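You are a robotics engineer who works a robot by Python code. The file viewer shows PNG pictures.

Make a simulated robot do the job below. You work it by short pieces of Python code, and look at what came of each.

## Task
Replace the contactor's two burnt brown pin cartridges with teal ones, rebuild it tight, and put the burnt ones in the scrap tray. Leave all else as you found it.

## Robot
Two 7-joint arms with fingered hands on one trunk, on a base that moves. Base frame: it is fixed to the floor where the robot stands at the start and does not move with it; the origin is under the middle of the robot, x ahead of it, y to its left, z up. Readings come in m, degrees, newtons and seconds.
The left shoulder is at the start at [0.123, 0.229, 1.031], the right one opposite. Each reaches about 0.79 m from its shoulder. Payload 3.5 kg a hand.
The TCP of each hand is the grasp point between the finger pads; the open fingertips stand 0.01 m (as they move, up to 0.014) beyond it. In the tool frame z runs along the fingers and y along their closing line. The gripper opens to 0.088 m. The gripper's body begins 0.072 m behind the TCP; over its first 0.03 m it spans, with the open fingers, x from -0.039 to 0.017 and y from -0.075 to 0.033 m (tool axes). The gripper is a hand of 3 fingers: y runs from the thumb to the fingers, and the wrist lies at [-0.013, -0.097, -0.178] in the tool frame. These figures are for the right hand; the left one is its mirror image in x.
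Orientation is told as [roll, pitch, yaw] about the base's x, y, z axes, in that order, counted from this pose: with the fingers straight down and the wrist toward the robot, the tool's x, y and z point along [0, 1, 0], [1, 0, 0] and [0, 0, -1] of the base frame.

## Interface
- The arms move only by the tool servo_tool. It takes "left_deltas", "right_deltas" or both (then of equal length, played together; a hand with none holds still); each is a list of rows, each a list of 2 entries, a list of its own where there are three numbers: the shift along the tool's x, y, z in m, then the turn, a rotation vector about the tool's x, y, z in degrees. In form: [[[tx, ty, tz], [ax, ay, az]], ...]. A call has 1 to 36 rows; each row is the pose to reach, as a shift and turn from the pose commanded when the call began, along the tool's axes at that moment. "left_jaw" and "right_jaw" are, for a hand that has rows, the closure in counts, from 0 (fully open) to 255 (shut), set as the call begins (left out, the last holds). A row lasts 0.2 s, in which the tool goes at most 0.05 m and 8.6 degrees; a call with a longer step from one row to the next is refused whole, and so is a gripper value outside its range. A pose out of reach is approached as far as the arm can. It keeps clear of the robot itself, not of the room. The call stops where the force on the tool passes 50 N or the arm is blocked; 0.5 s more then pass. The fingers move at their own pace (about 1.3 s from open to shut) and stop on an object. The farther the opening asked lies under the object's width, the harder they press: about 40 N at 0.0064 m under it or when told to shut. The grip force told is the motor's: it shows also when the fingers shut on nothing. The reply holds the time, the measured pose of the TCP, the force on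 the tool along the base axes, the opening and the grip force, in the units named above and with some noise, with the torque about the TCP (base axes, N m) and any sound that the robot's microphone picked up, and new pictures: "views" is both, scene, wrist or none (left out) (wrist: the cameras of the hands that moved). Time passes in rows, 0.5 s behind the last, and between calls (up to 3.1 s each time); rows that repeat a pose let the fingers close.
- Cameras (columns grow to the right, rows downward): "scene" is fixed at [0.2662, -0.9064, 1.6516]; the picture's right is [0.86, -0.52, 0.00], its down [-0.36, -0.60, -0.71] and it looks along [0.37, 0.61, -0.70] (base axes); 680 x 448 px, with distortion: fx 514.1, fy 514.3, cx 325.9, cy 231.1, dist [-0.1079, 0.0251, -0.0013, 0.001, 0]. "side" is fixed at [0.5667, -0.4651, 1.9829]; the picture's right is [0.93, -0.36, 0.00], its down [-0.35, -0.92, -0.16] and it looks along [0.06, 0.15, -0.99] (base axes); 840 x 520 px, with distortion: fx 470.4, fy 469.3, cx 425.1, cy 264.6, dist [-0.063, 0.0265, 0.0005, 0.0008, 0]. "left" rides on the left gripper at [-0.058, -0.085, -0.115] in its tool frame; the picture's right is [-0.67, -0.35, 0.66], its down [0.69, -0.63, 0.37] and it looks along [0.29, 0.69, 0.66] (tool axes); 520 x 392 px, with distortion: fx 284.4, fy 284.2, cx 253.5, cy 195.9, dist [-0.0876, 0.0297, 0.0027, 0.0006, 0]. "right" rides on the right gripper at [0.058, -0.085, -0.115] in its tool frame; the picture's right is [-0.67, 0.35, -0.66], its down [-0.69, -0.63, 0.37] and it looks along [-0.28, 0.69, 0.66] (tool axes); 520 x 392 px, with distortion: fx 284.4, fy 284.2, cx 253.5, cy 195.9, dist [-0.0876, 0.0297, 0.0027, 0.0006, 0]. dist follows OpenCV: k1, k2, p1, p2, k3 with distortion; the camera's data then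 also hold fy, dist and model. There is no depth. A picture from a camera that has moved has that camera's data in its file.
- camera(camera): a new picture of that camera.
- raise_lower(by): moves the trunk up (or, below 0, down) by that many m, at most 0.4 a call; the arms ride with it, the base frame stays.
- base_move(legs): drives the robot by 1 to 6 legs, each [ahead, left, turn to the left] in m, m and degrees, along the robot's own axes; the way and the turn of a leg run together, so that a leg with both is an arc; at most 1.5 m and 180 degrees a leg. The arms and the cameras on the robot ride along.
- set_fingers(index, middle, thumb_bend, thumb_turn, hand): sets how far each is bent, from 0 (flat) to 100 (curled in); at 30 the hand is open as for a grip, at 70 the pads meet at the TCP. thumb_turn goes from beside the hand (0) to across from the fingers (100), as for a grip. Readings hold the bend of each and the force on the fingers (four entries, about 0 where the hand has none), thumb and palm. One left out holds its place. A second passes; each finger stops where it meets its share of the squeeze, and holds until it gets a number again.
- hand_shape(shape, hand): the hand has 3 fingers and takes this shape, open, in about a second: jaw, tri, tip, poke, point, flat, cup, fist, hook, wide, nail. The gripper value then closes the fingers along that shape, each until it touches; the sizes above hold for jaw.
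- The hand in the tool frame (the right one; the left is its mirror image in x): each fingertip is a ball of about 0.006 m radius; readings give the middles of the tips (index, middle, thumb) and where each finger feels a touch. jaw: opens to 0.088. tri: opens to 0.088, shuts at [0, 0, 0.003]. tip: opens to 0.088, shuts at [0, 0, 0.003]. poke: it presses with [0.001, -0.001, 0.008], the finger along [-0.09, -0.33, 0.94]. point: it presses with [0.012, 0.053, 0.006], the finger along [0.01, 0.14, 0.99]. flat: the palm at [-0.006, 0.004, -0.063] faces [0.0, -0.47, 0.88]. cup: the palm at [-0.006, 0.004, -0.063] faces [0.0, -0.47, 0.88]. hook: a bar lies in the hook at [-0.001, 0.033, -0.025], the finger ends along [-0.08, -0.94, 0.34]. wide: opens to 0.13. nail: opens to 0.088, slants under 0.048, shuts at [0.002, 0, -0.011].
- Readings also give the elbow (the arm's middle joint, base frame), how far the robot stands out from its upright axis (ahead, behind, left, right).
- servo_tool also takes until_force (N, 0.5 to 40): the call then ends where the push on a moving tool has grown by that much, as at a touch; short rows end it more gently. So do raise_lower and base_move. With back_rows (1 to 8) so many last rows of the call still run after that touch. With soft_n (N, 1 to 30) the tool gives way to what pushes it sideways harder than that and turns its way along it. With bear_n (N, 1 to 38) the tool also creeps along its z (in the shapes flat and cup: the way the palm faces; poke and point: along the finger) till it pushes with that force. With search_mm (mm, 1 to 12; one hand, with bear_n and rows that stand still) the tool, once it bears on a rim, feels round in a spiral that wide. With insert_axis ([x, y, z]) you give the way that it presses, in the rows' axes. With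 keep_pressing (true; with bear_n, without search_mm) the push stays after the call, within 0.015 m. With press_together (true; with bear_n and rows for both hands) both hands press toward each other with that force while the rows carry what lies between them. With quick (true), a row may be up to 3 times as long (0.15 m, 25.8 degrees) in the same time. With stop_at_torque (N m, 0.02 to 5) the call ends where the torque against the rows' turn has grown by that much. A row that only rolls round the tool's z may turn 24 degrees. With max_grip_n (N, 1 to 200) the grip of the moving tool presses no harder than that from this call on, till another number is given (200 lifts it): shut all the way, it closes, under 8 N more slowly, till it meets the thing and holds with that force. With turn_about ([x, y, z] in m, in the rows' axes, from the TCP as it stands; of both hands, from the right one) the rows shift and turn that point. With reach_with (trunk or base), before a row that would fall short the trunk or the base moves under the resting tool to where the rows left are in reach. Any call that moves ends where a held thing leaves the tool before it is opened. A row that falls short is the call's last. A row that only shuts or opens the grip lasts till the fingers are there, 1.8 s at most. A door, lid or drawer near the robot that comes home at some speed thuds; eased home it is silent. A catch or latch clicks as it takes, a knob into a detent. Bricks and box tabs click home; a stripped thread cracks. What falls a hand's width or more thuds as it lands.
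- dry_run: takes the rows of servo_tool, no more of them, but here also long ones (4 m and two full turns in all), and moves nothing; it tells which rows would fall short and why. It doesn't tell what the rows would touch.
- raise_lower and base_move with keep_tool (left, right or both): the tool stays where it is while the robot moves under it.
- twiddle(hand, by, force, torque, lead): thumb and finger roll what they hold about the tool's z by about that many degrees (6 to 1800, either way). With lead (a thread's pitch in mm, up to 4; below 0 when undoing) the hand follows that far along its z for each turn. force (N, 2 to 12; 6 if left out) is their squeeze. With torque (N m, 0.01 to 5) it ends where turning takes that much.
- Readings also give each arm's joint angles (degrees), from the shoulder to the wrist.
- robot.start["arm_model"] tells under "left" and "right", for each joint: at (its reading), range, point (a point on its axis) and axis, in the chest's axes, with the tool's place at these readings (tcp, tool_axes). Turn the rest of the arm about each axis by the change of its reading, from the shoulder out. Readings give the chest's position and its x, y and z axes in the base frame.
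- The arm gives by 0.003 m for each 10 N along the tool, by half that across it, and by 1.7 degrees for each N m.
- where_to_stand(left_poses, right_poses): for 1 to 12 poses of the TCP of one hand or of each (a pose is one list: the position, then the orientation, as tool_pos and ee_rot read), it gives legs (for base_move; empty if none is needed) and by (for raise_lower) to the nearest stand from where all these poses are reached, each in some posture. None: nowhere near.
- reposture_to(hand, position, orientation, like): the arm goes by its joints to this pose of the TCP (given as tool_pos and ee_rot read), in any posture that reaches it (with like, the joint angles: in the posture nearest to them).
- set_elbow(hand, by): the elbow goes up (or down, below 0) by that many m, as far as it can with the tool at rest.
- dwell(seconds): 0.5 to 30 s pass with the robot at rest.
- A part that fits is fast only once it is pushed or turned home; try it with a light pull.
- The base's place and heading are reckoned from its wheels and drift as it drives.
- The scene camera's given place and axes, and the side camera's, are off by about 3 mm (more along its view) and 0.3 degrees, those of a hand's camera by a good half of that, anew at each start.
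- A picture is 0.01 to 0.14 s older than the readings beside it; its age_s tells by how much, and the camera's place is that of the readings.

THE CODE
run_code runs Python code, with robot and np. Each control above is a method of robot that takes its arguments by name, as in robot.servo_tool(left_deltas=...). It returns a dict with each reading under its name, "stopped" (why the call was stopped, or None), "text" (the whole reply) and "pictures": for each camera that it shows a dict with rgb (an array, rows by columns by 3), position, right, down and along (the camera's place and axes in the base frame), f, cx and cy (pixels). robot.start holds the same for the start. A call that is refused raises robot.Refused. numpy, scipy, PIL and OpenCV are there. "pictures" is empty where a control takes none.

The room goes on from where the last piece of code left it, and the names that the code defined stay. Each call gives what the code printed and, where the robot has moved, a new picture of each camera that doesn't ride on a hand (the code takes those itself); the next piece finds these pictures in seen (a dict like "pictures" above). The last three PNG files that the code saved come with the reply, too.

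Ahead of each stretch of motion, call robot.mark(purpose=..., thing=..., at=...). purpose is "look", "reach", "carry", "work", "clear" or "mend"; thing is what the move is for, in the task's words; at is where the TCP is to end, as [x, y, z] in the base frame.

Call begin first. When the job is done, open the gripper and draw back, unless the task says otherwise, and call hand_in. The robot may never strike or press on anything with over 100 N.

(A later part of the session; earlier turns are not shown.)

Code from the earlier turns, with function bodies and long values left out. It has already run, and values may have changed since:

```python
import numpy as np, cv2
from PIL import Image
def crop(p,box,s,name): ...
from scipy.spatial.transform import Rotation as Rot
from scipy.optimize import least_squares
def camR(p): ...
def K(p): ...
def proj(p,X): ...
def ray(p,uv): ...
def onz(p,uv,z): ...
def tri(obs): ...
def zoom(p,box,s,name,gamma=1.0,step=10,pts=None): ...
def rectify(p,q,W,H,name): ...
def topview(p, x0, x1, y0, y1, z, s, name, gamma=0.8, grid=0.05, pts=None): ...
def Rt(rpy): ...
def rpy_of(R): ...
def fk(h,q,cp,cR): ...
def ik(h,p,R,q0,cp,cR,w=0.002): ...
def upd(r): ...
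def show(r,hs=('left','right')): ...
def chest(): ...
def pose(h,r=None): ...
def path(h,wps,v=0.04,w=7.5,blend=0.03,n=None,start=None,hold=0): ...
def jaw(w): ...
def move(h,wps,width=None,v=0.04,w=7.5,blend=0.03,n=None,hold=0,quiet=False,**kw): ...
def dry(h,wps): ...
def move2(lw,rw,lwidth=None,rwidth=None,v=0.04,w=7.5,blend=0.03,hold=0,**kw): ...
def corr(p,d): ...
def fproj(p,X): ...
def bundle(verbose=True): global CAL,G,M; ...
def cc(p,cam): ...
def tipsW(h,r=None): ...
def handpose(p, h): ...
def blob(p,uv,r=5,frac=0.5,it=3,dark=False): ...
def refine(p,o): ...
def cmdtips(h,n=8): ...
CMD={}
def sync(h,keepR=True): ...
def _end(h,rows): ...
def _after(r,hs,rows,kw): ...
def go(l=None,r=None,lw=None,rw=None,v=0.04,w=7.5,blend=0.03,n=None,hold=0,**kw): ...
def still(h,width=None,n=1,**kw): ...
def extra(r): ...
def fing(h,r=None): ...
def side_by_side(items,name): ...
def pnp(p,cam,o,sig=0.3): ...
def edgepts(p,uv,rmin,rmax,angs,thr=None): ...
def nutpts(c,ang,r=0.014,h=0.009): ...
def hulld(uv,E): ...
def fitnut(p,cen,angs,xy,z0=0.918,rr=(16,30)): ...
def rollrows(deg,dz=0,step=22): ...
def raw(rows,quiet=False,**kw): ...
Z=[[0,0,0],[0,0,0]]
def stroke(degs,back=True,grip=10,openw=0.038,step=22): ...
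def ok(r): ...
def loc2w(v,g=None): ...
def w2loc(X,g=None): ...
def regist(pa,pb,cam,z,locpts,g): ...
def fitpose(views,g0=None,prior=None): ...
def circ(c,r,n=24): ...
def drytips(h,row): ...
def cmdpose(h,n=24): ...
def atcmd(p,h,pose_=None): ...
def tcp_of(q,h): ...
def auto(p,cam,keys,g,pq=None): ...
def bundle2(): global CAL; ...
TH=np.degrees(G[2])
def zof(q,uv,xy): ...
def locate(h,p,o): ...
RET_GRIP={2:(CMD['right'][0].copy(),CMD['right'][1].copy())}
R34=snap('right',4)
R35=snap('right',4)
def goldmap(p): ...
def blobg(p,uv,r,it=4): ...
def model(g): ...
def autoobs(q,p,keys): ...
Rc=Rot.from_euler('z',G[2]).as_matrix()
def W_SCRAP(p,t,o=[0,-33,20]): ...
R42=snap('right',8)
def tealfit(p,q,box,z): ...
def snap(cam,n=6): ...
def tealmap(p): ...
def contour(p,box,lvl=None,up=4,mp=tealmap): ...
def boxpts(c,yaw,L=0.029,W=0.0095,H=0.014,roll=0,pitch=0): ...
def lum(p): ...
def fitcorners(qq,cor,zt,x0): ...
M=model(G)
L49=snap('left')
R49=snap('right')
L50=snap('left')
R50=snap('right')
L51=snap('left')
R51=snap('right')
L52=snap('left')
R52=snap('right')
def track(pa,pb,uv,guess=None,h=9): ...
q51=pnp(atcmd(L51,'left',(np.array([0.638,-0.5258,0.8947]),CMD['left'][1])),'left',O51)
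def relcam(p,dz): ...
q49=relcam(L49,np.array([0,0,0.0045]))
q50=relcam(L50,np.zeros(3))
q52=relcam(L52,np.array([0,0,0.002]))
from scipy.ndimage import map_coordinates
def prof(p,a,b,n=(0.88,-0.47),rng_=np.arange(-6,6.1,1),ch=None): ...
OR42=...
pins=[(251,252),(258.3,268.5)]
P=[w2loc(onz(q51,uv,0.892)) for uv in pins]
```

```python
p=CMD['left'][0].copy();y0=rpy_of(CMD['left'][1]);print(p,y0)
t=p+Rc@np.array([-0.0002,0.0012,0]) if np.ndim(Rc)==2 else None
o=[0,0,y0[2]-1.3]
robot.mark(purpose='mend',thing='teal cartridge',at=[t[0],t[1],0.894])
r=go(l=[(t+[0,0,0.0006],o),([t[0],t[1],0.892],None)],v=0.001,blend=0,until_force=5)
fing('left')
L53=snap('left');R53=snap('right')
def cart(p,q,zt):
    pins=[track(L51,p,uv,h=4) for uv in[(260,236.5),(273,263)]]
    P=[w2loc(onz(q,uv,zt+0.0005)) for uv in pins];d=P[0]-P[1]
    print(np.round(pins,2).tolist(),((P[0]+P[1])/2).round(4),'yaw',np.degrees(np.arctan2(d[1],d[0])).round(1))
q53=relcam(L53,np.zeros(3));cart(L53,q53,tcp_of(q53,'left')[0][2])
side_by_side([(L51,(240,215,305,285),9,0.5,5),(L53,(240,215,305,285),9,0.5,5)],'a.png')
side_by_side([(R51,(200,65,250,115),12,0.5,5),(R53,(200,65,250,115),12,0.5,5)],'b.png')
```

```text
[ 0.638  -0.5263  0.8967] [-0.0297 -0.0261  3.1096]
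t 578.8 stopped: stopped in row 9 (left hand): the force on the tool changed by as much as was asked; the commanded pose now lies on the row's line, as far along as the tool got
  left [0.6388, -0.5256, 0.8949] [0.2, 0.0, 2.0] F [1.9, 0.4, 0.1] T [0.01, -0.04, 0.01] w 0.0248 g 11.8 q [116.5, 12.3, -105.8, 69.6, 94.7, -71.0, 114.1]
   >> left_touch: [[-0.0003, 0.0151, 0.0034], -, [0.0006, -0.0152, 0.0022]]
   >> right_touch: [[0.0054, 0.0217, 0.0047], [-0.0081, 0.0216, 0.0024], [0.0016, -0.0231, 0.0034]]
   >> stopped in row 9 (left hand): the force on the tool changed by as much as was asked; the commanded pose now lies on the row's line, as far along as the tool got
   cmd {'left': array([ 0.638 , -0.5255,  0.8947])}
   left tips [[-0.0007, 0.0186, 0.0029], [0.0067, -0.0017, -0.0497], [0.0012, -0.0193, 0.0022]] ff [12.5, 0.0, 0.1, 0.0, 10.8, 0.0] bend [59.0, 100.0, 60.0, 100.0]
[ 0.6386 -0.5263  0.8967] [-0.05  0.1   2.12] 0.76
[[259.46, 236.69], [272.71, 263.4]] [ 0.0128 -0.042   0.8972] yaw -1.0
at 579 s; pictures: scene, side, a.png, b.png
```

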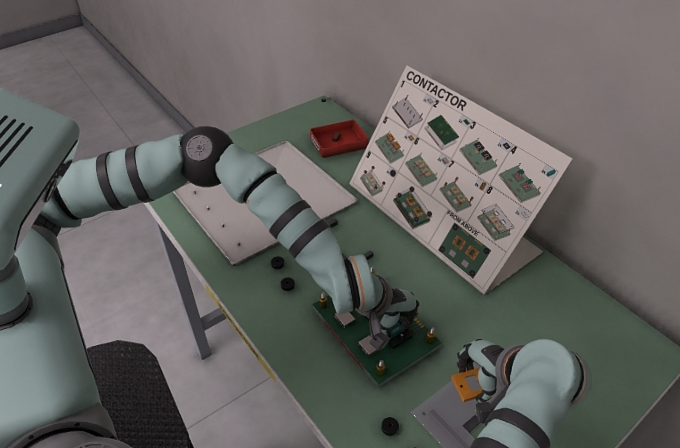

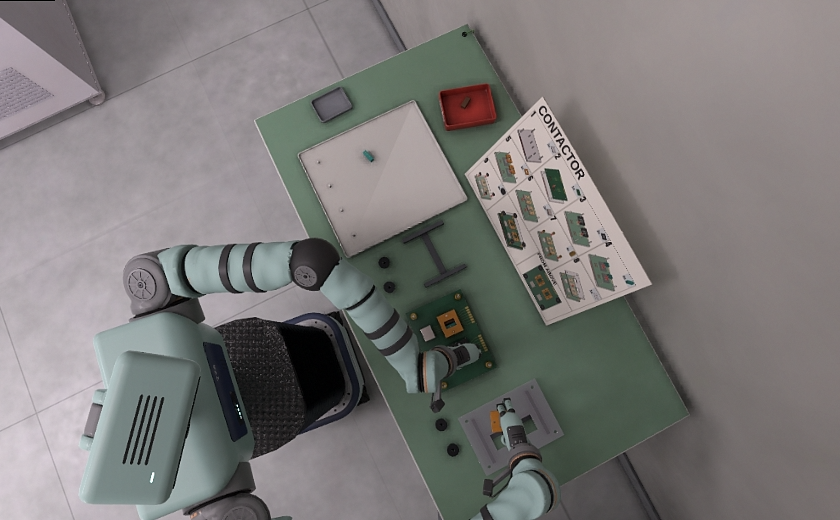

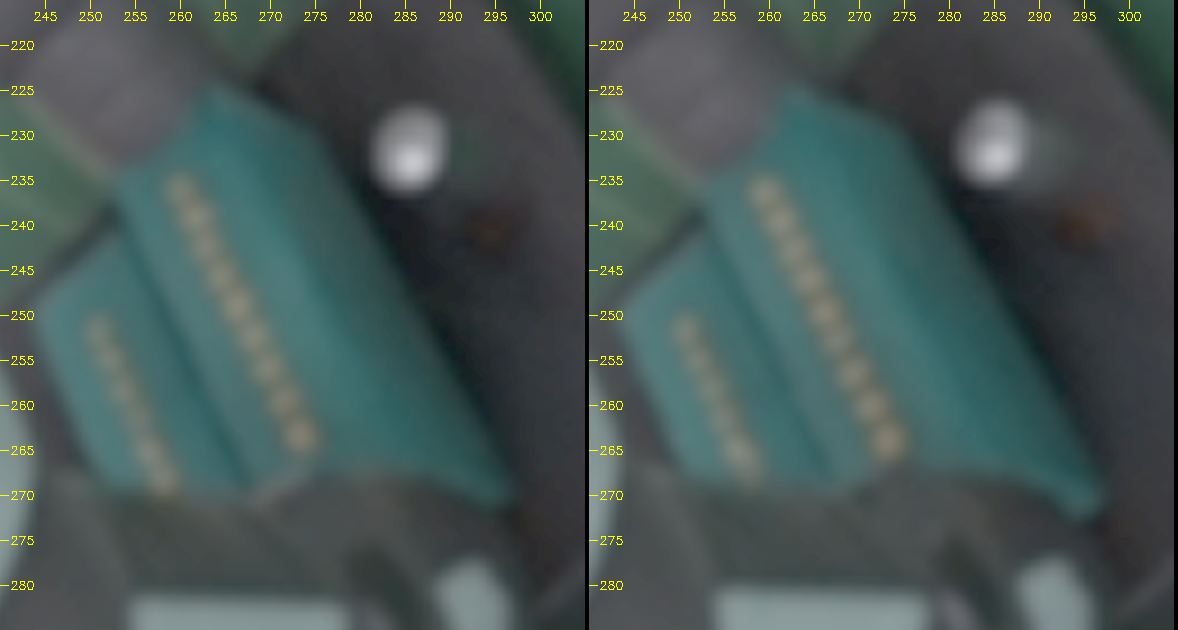

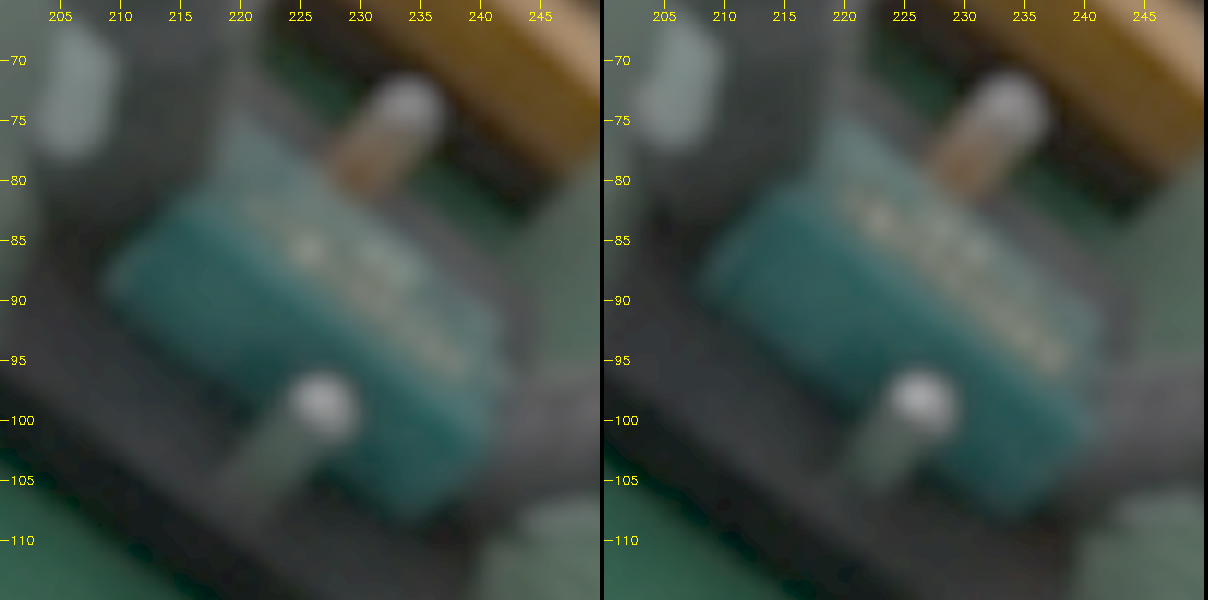

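```python
p=CMD['left'][0].copy();y0=rpy_of(CMD['left'][1])
t=p+Rc@np.array([0.0007,-0.0002,0]);o=[0,0,y0[2]+0.9]
robot.mark(purpose='work',thing='teal cartridge',at=[t[0],t[1],0.892])
r=go(l=[(t,o)],n=2,blend=0,hold=6,bear_n=14)
fing('left')
L54=snap('left');R54=snap('right')
q54=relcam(L54,np.array([0,0,CMD['left'][0][2]-0.8947]));cart(L54,q54,tcp_of(q54,'left')[0][2])
side_by_side([(L53,(240,215,305,285),9,0.5,5),(L54,(240,215,305,285),9,0.5,5)],'a.png')
side_by_side([(R53,(200,65,250,115),12,0.5,5),(R54,(200,65,250,115),12,0.5,5)],'b.png')
```

```text
t 580.8 stopped: None
  left [0.6386, -0.5256, 0.8945] [0.1, -0.1, 2.5] F [2.6, 0.7, 14.8] T [-0.02, 0.13, 0.0] w 0.025 g 12.2 q [116.1, 11.9, -105.7, 68.8, 94.8, -71.2, 114.1]
   >> left_mean force: [0.85, 0.68, 14.29]
   >> left_touch: [[-0.0003, 0.0162, 0.0043], -, [0.0004, -0.0181, 0.0065]]
   >> right_mean force: [0.01, 0.05, -0.35]
   >> right_touch: [[0.0048, 0.0205, 0.0041], [-0.0082, 0.0209, 0.0031], [0.0001, -0.0239, 0.0017]]
   cmd {'left': array([ 0.6382, -0.5256,  0.8887])}
   left tips [[-0.0007, 0.0186, 0.0029], [0.0067, -0.0017, -0.0497], [0.0017, -0.0184, 0.002]] ff [16.0, 0.0, 0.0, 0.1, 21.5, 0.0] bend [58.0, 100.0, 60.0, 100.0]
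[ 0.6385 -0.5263  0.8962] [-0.15  0.02  2.55] 0.8
[[258.7, 235.48], [272.13, 263.26]] [ 0.0133 -0.0418  0.8967] yaw -1.0
at 581 s; pictures: scene, side, a.png, b.png
```

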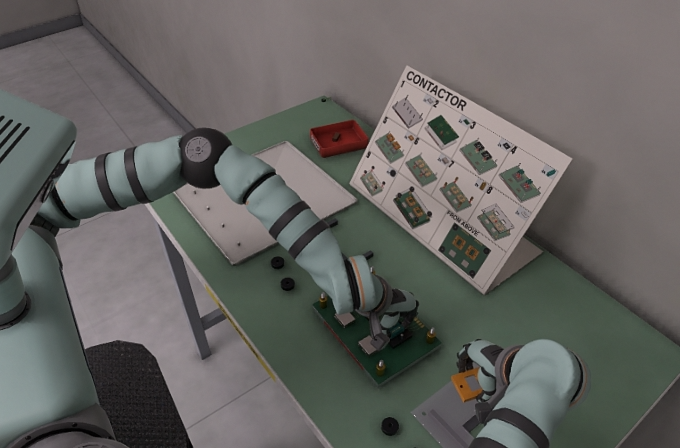

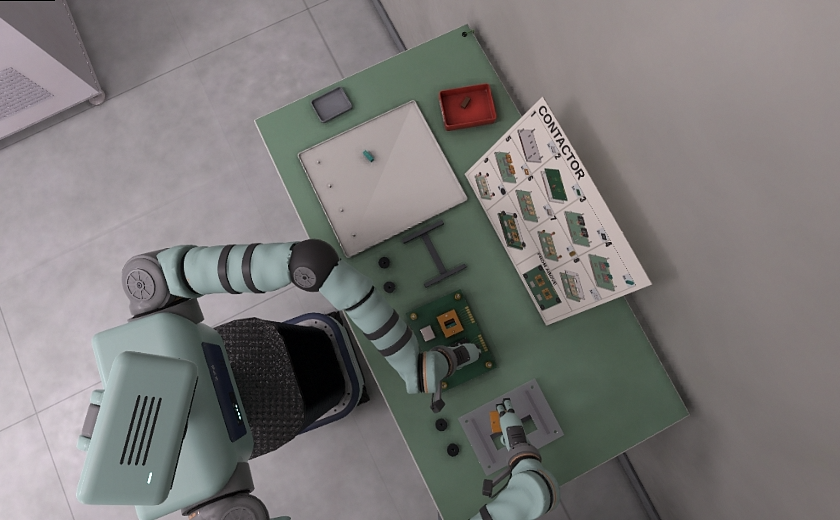

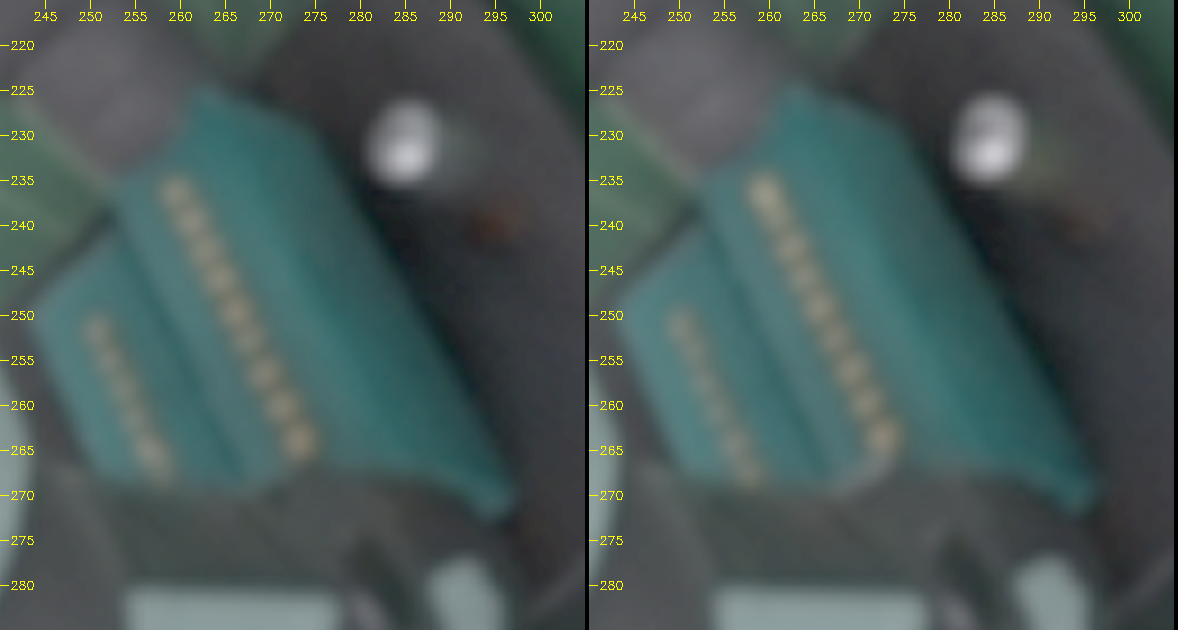

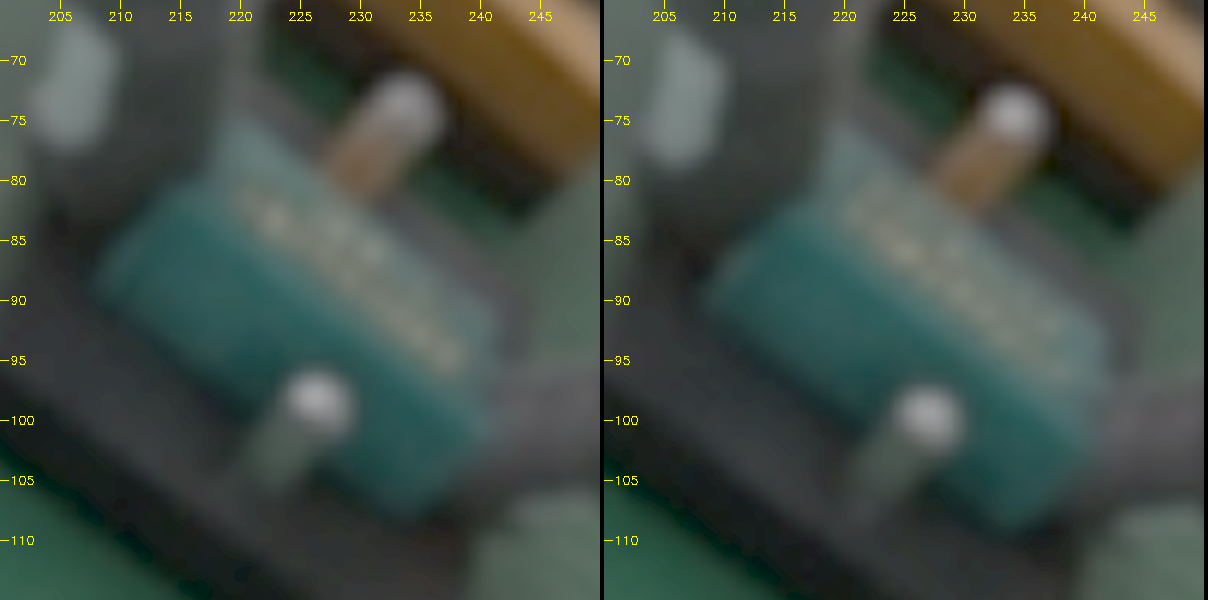

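```python
p=CMD['left'][0].copy()
robot.mark(purpose='clear',thing='teal cartridge',at=[p[0],p[1],0.908])
r=go(l=[([p[0],p[1],0.8950],None)],n=2,blend=0)
p=CMD['left'][0].copy()
r=raw({'left':[Z,Z,[[0,0,-0.004],[0,0,0]],[[0,0,-0.010],[0,0,0]],[[0,0,-0.013],[0,0,0]]]},left_jaw=jaw(0.037))
fing('left')
L55=snap('left');R55=snap('right')
side_by_side([(L55,(250,210,345,300),7,0.55,5),(R55,(195,60,255,120),10,0.55,5)],'a.png')
```

```text
t 581.4 stopped: None
  left [0.6389, -0.5251, 0.8947] [0.2, 0.1, 2.6] F [-0.6, -0.4, 2.6] T [0.02, 0.02, -0.01] w 0.0248 g 11.9 q [116.3, 12.2, -105.6, 69.3, 95.0, -71.4, 114.2]
   >> left_touch: [[-0.0003, 0.0166, 0.0028], -, [0.0001, -0.0145, 0.0033]]
   >> right_touch: [[0.0048, 0.0213, 0.0037], [-0.0081, 0.0222, 0.003], [-0.0002, -0.0226, 0.0018]]
   cmd {'left': array([ 0.6382, -0.5256,  0.895 ])}
t 583.7 stopped: None
  left [0.6371, -0.5246, 0.908] [0.2, 0.0, 2.6] F [0.8, 0.7, 0.0] T [0.01, -0.02, -0.02] w 0.0379 g 0.1 q [117.5, 13.1, -104.9, 70.1, 96.2, -72.5, 114.0]
   >> right_touch: [[0.0056, 0.022, 0.0023], [-0.0101, 0.021, 0.003], [0.0001, -0.0233, 0.0022]]
   left tips [[0.0002, 0.0253, 0.0029], [0.0067, -0.0031, -0.0398], [-0.0001, -0.0256, 0.0025]] ff [0.0, 0.0, 0.1, 0.0, 0.1, 0.0] bend [53.0, 93.0, 53.0, 100.0]
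at 584 s; pictures: scene, side, a.png
```

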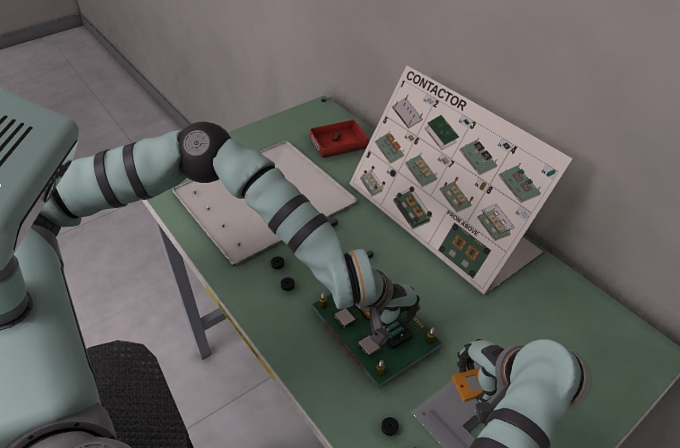

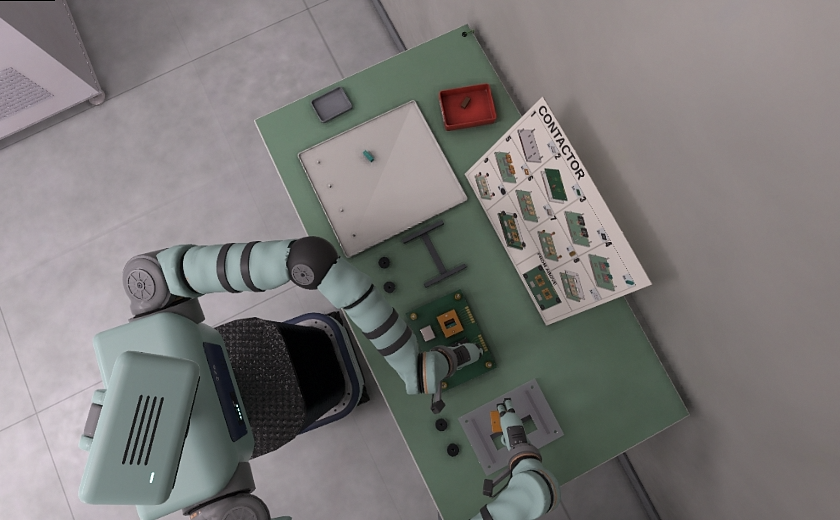

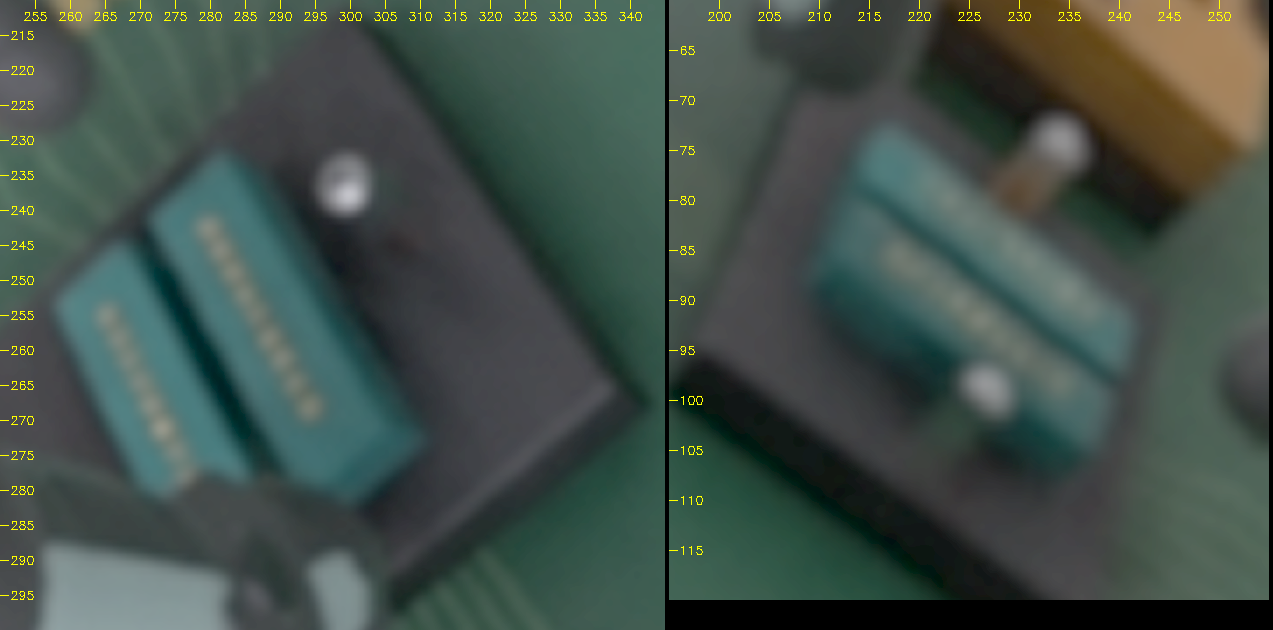

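```python
q55=relcam(L55,np.array([0,0,0.0135]))
def pinpos(q,uvs,z): return [w2loc(onz(q,uv,z))[:2].round(4) for uv in uvs]
print('new',pinpos(q55,[(279.5,242.5),(294.3,268.3)],0.892),'nb',pinpos(q55,[(265,255)],0.892))
p=CMD['left'][0].copy();t=p+Rc@np.array([0.0007,-0.0004,0])
robot.mark(purpose='work',thing='teal cartridge',at=[t[0],t[1],0.900])
r=go(l=[(t+[0,0,-0.002],[0,0,TH])],n=3,lw=0.004,max_grip_n=8)
fing('left')
r=still('left',None,7,bear_n=15)
fing('left')
L56=snap('left');R56=snap('right')
side_by_side([(L56,(240,205,335,295),7,0.55,5),(R56,(195,60,255,120),10,0.55,5)],'a.png')
```

```text
[ 0.6382 -0.5257  0.9099] [-0.05  0.13  2.63] 0.47
new [array([ 0.0228, -0.0424]), array([ 0.0032, -0.0426])] nb [array([ 0.0233, -0.0298])]
t 584.7 stopped: None
  left [0.6408, -0.5253, 0.9062] [0.3, 0.0, 3.0] F [-1.2, 0.6, 0.9] T [0.01, -0.01, -0.02] w 0.0078 g 2.6 q [117.2, 12.6, -105.0, 69.4, 96.3, -72.7, 114.2]
   >> right_touch: [[0.0045, 0.0217, 0.0032], [-0.0095, 0.0211, 0.0028], [-0.0003, -0.0227, 0.0019]]
   cmd {'left': array([ 0.6389, -0.526 ,  0.906 ])}
   left tips [[0.0002, 0.0107, 0.0042], [0.0071, -0.0027, -0.0391], [-0.0002, -0.0106, 0.0026]] ff [0.1, 0.0, 0.1, 0.1, 0.1, 0.1] bend [64.0, 93.0, 66.0, 100.0]
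t 586.6 stopped: None
  left [0.6381, -0.5256, 0.8986] [0.1, 0.0, 3.0] F [-2.7, -0.6, 11.3] T [-0.02, 0.06, 0.0] w 0.0055 g 7.8 q [116.2, 12.1, -105.1, 68.5, 95.4, -72.2, 114.1]
   >> left_mean force: [-0.06, -0.69, 11.86]
   >> left_touch: [-, -, [-0.0036, -0.0047, 0.0063]]
   >> right_mean force: [0.16, 0.2, -0.34]
   >> right_touch: [[0.0044, 0.0208, 0.0034], [-0.0089, 0.0215, 0.0022], [-0.0009, -0.0227, 0.003]]
   left tips [[-0.0022, 0.0041, 0.0024], [0.0074, -0.0031, -0.0436], [0.0007, -0.0036, 0.0008]] ff [0.1, 0.0, 0.0, 0.0, 14.5, 0.0] bend [71.0, 96.0, 68.0, 100.0]
at 587 s; pictures: scene, side, a.png
```

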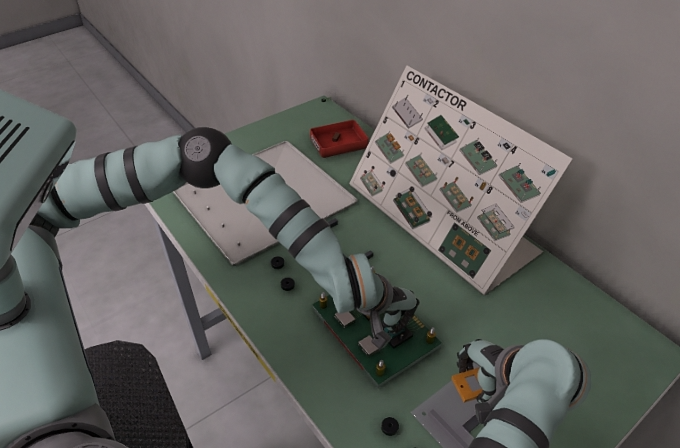

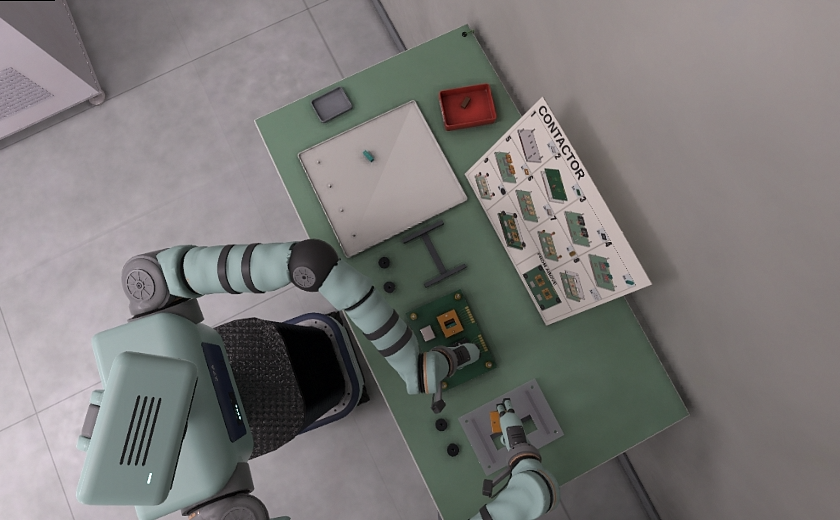

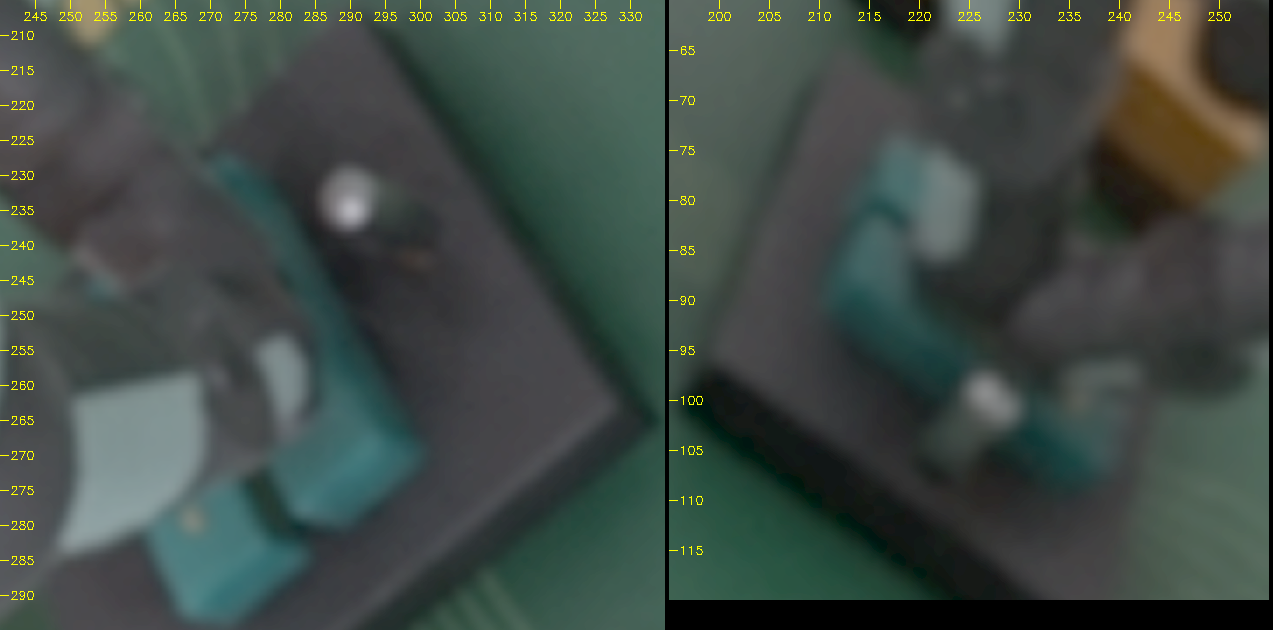

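```python
p=CMD['left'][0].copy();pr=CMD['right'][0].copy()
print(RET_GRIP[2])
g2=np.array(RET_GRIP[2][0]);LW=np.array([0.60,-0.225,0.95])
robot.mark(purpose='carry',thing='retainer',at=[g2[0],g2[1],0.908])
r=go(l=[(p+[0,0,0.045],None),(LW,[0,0,-25])],r=[(pr+[-0.004,0.012,0.004],[0,0,68]),([g2[0]+0.002,g2[1]-0.02,0.934],[0,0,TH+6]),([g2[0],g2[1],0.925],[0,0,TH]),([g2[0],g2[1],0.908],None)],lw=0.035,blend=0.02,v=0.035,w=7)
R57=snap('right');L57=snap('left')
side_by_side([(R34,(180,190,300,310),5,0.6,10),(R57,(180,190,300,310),5,0.6,10)],'a.png')
Image.fromarray(np.hstack([L57['rgb'],R57['rgb']])).save('b.png');fing('right')
```

```text
(array([ 0.6387, -0.5186,  0.8936]), array([[-0.0534,  0.9986, -0.    ],
       [ 0.9986,  0.0534, -0.    ],
       [ 0.    ,  0.    , -1.    ]]))
t 590.4 stopped: None
  left [0.602, -0.2242, 0.948] [-0.1, 0.2, -25.0] F [0.2, -0.9, -0.2] T [-0.02, 0.01, -0.01] w 0.0346 g 0.1 q [111.6, 76.0, -105.9, 114.2, 85.8, -45.3, 60.3]
  right [0.6374, -0.5198, 0.9089] [-0.1, 0.1, 3.1] F [-0.4, 0.0, -0.5] T [0.01, 0.0, -0.01] w 0.0366 g 15.7 q [85.9, 51.5, -72.5, 103.1, 76.5, -85.9, 97.7]
   >> right_touch: [[0.0051, 0.0221, 0.0033], [-0.0102, 0.0218, 0.0031], [0.0008, -0.023, 0.0019]]
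   cmd {'left': array([ 0.6  , -0.225,  0.95 ]), 'right': array([ 0.6387, -0.5186,  0.908 ])}
   right tips [[0.0054, 0.0248, 0.0026], [-0.0094, 0.0251, 0.0033], [0.0, -0.0259, 0.0022]] ff [9.9, 4.8, 0.0, 0.1, 14.7, 0.0] bend [53.0, 53.0, 55.0, 100.0]
at 590 s; pictures: scene, side, a.png, b.png
```

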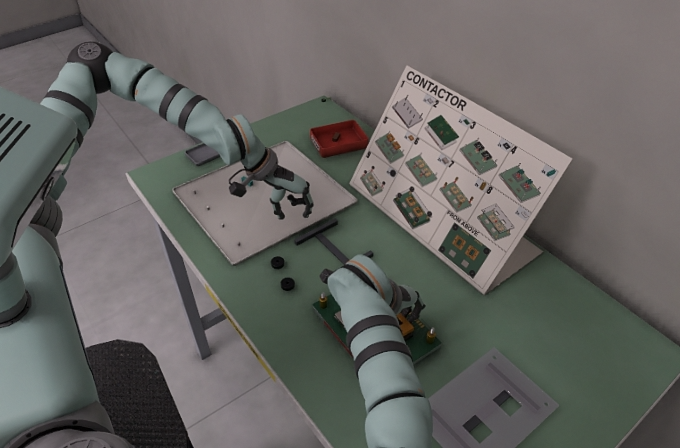

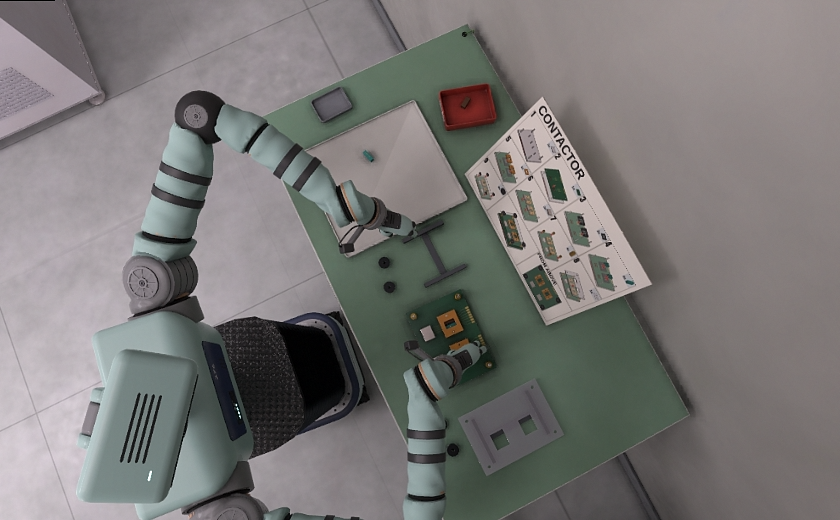

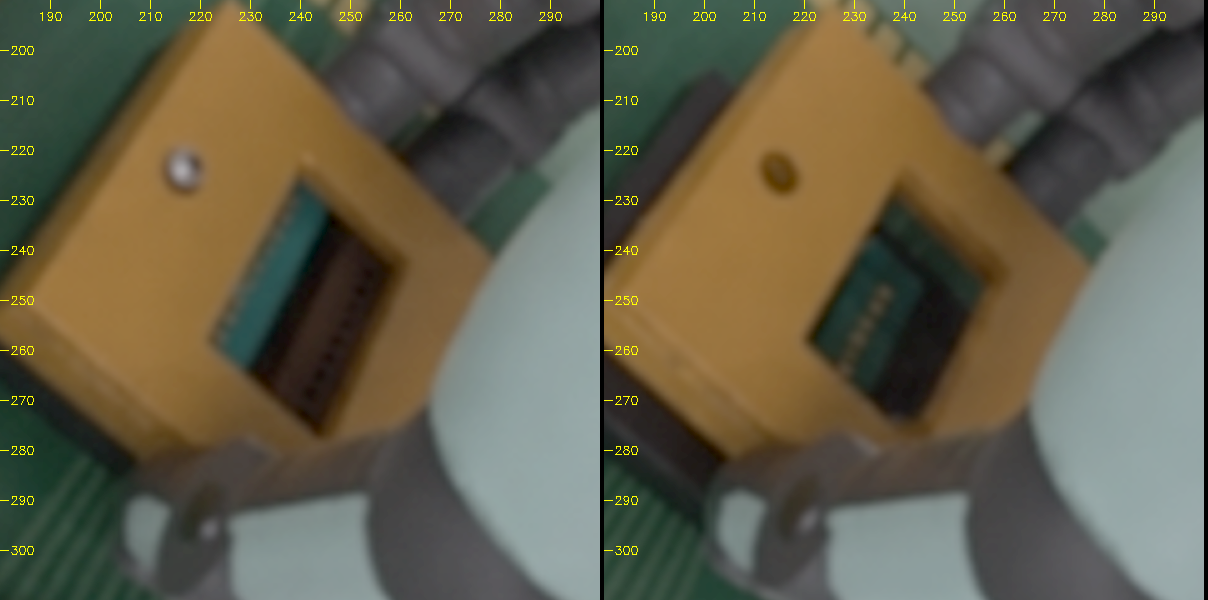

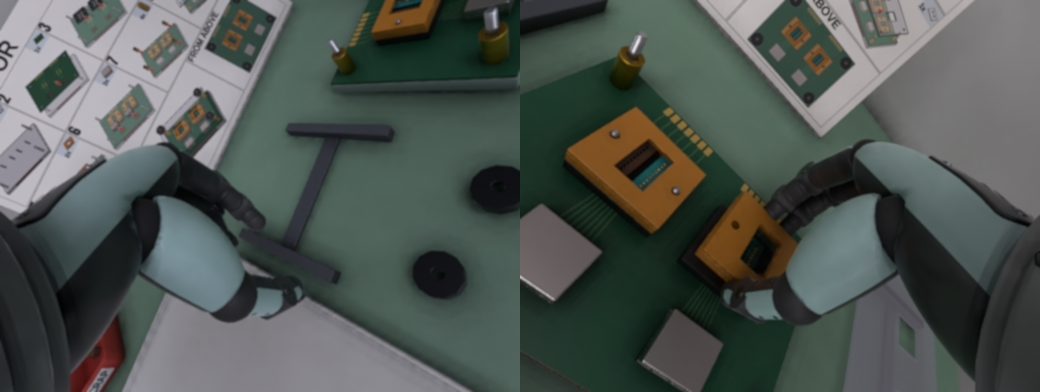

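```python
zoom(R34,(0,0,320,392),3,'a.png',0.7,20,pts=fproj(cc(atcmd(R34,'right',RET_GRIP[2]),'right'),np.array([M[k] for k in M])))
zoom(R57,(0,0,320,392),3,'b.png',0.7,20,pts=fproj(cc(atcmd(R57,'right'),'right'),np.array([M[k] for k in M])))
```

```text
at 590 s; pictures: a.png, b.png
```

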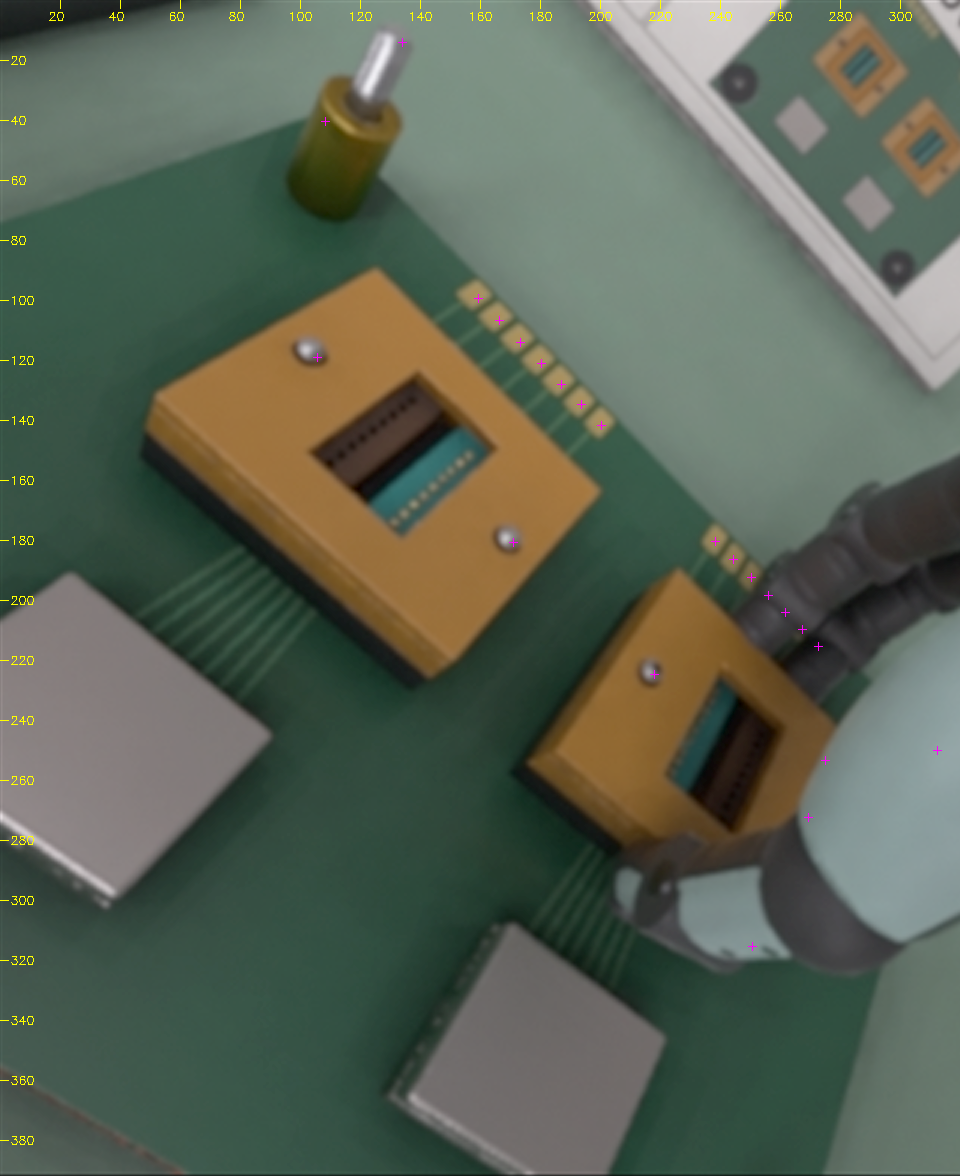

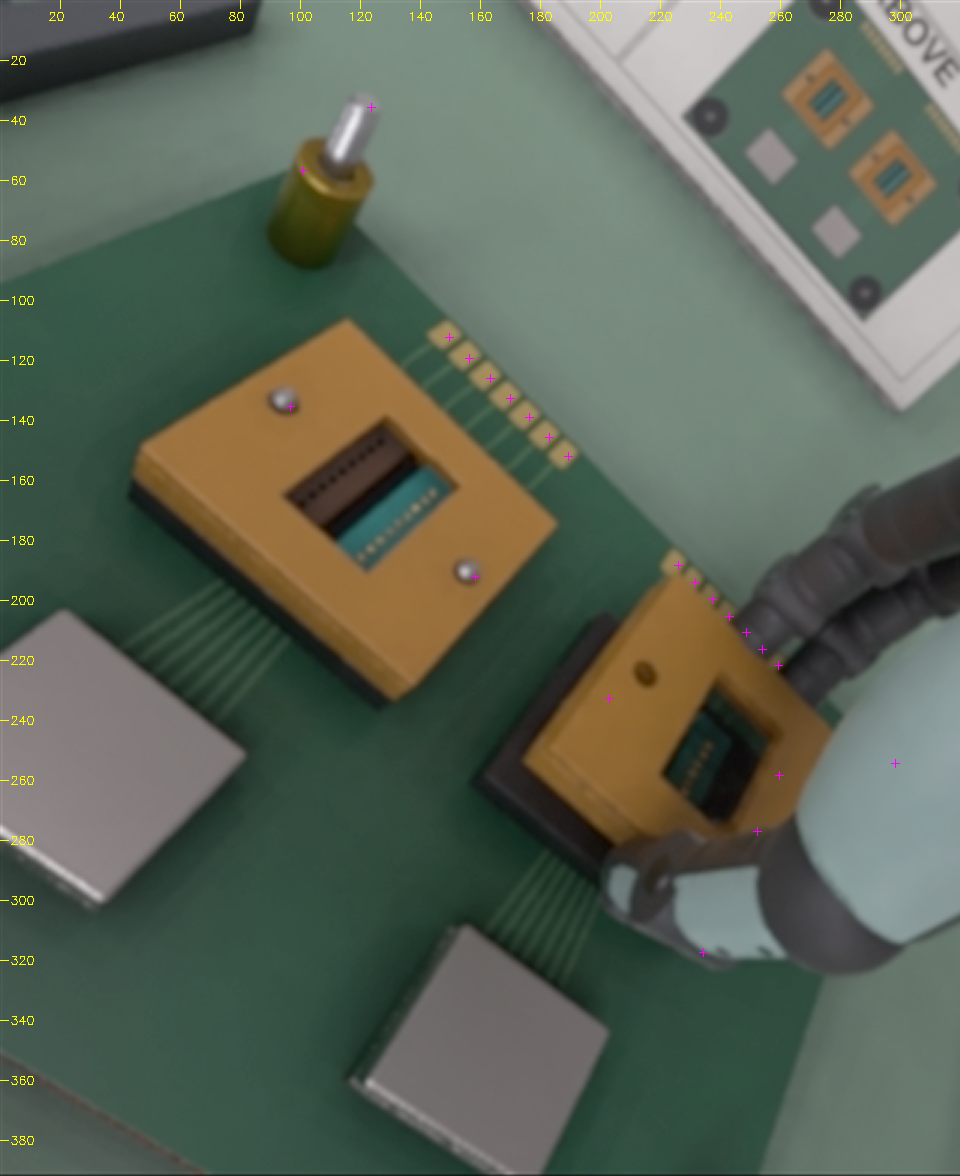

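```python
def relcam2(h,pref,qref,feats,p,q0,sig=0.2):
    """feats: list of (uv,z) in ref picture; returns camera of p registered to ref"""
    X=np.array([onz(qref,uv,z) for uv,z in feats])
    U=np.array([track(pref,p,uv,fproj(q0,x[None])[0],h=6) for (uv,z),x in zip(feats,X)])
    s=least_squares(lambda d:np.r_[((fproj(corr(q0,d),X)-U)/sig).ravel(),d/np.repeat([0.002,0.003],3)],np.zeros(6),x_scale=1e-3,loss='soft_l1')
    q=corr(q0,s.x);a,b=tcp_of(q,h);print('tcp',a.round(4),rpy_of(b).round(2),'res',np.abs(fproj(q,X)-U).max(1).round(1));return q
def heldfit(h,pref,qref,feats,p,q,dz,hh=5):
    """pose change of a held part relative to its seated pose (ref). feats (uv,z) in ref"""
    X=np.array([onz(qref,uv,z) for uv,z in feats]);c=X.mean(0)
    U=np.array([track(pref,p,uv,h=hh) for uv,z in feats])
    def mod(x): return c+x[:3]+Rot.from_rotvec(x[3:]).apply(X-c)
    s=least_squares(lambda x:np.r_[((fproj(q,mod(x))-U)/0.25).ravel(),(x[2]-dz)/0.0003,x[3:5]/0.02],np.r_[0,0,dz,0,0,0],x_scale=1e-3,loss='soft_l1')
    print('shift px',(U-[f[0] for f in feats]).round(2).tolist())
    print('held: d',s.x[:3].round(4),'rot',np.degrees(s.x[3:]).round(2),'about',c.round(4),'res',np.abs(fproj(q,mod(s.x))-U).max(1).round(1));return s.x,c
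q34=pnp(atcmd(R34,'right',RET_GRIP[2]),'right',{'B':(130,12.5),'d1':(103.5,116.5),'d2':(169.3,179),'d3':(216.7,223.8),'p1':(158,98),'p7':(199.7,140.5),'q1':(238,180)})
print(tcp_of(q34,'right')[0])
FX34=[((103.5,116.5),0.8954),((169.3,179),0.8954),((125.5,89),0.895),((200.5,163.5),0.895),((52,131),0.895),((158,98),0.8765),((199.7,140.5),0.8765),((23.5,190.5),0.889),((91,245),0.889),((170,307),0.889),((222,346),0.889),((139,124),0.895),((134,178),0.895)]
q0=dict(q34);q0['position']=q34['position']+CMD['right'][0]-RET_GRIP[2][0]
q57=relcam2('right',R34,q34,FX34,R57,q0)
FH34=[((216.7,223.8),0.895),((221.5,258.5),0.895),((175,254),0.8855),((261,242),0.895),((240.5,221),0.895),((226,189.5),0.895)]
dz=tcp_of(q57,'right')[0][2]-tcp_of(q34,'right')[0][2]
side_by_side([(R34,(168,183,272,285),6,0.6,10),(R57,(168,183,272,285),6,0.6,10)],'a.png')
```

```text
pnp [ 0.0009  0.0009  0.0011  0.001  -0.0023  0.0041] 1.55
[ 0.6392 -0.5197  0.8928]
tcp [ 0.6383 -0.5201  0.9091] [ 0.02 -0.18  3.14] res [0.2 0.1 0.2 0.2 0.1 0.2 0.2 0.2 0.1 0.1 0.1 0.4 0.1]
at 590 s; pictures: a.png
```

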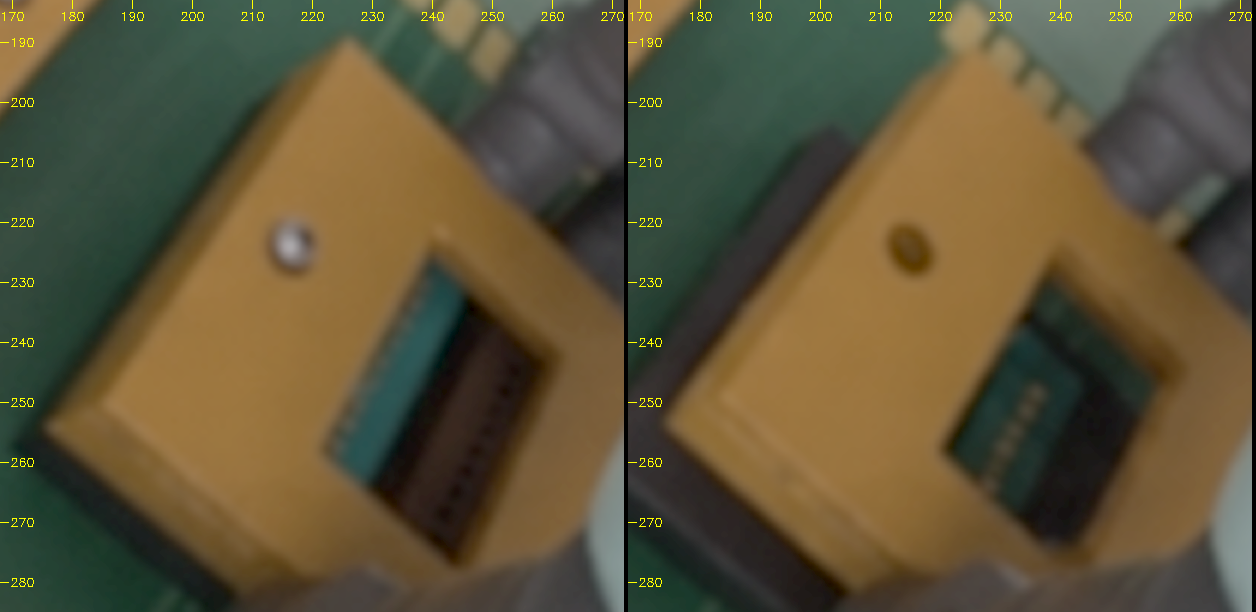

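```python
def heldfit2(qref,pairs,q,dz,sz=0.001):
    X=np.array([onz(qref,a,z) for a,b,z in pairs]);U=np.array([b for a,b,z in pairs],float)
    c=np.array(CEN)
    def mod(x,X=X): return c+x[:3]+Rot.from_rotvec(x[3:]).apply(X-c)
    s=least_squares(lambda x:np.r_[((fproj(q,mod(x))-U)/0.35).ravel(),(x[2]-dz)/sz,x[3:5]/0.08],np.r_[0,0,dz,0,0,0],x_scale=1e-3)
    cov=np.linalg.inv(s.jac.T@s.jac);sd=np.sqrt(np.diag(cov))
    print('held: d',s.x[:3].round(4),'rot',np.degrees(s.x[3:]).round(2),'sd',sd[:3].round(4),np.degrees(sd[3:]).round(2),'res',np.abs(fproj(q,mod(s.x))-U).max(1).round(1));return s.x
CEN=np.r_[(M['d3'][:2]+M['d4'][:2])/2,0.8853]
prs=[((216.7,223.8),(215,224.5),0.895),((221.7,258.3),(220.3,258.3),0.895),((261.5,242.5),(260.5,245.3),0.895),((240.5,221.3),(239.5,223.5),0.895),((226,189.5),(224.5,192.3),0.895),((185.7,250.3),(183,249.3),0.895),((175.3,254),(174,253.3),0.8855)]
x=heldfit2(q34,prs,q57,dz)
side_by_side([(R34,(205,183,285,290),7,0.6,5),(R57,(205,183,285,290),7,0.6,5)],'a.png')
side_by_side([(R35,(168,183,272,285),6,0.6,10),(R49,(168,183,272,285),6,0.6,10)],'b.png')
```

```text
held: d [-0.002  -0.001   0.0157] rot [-3.07  1.91 -2.47] sd [0.0005 0.0002 0.0006] [0.59 0.56 0.23] res [0.2 0.4 0.3 0.2 0.3 0.5 0.5]
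at 590 s; pictures: a.png, b.png
```

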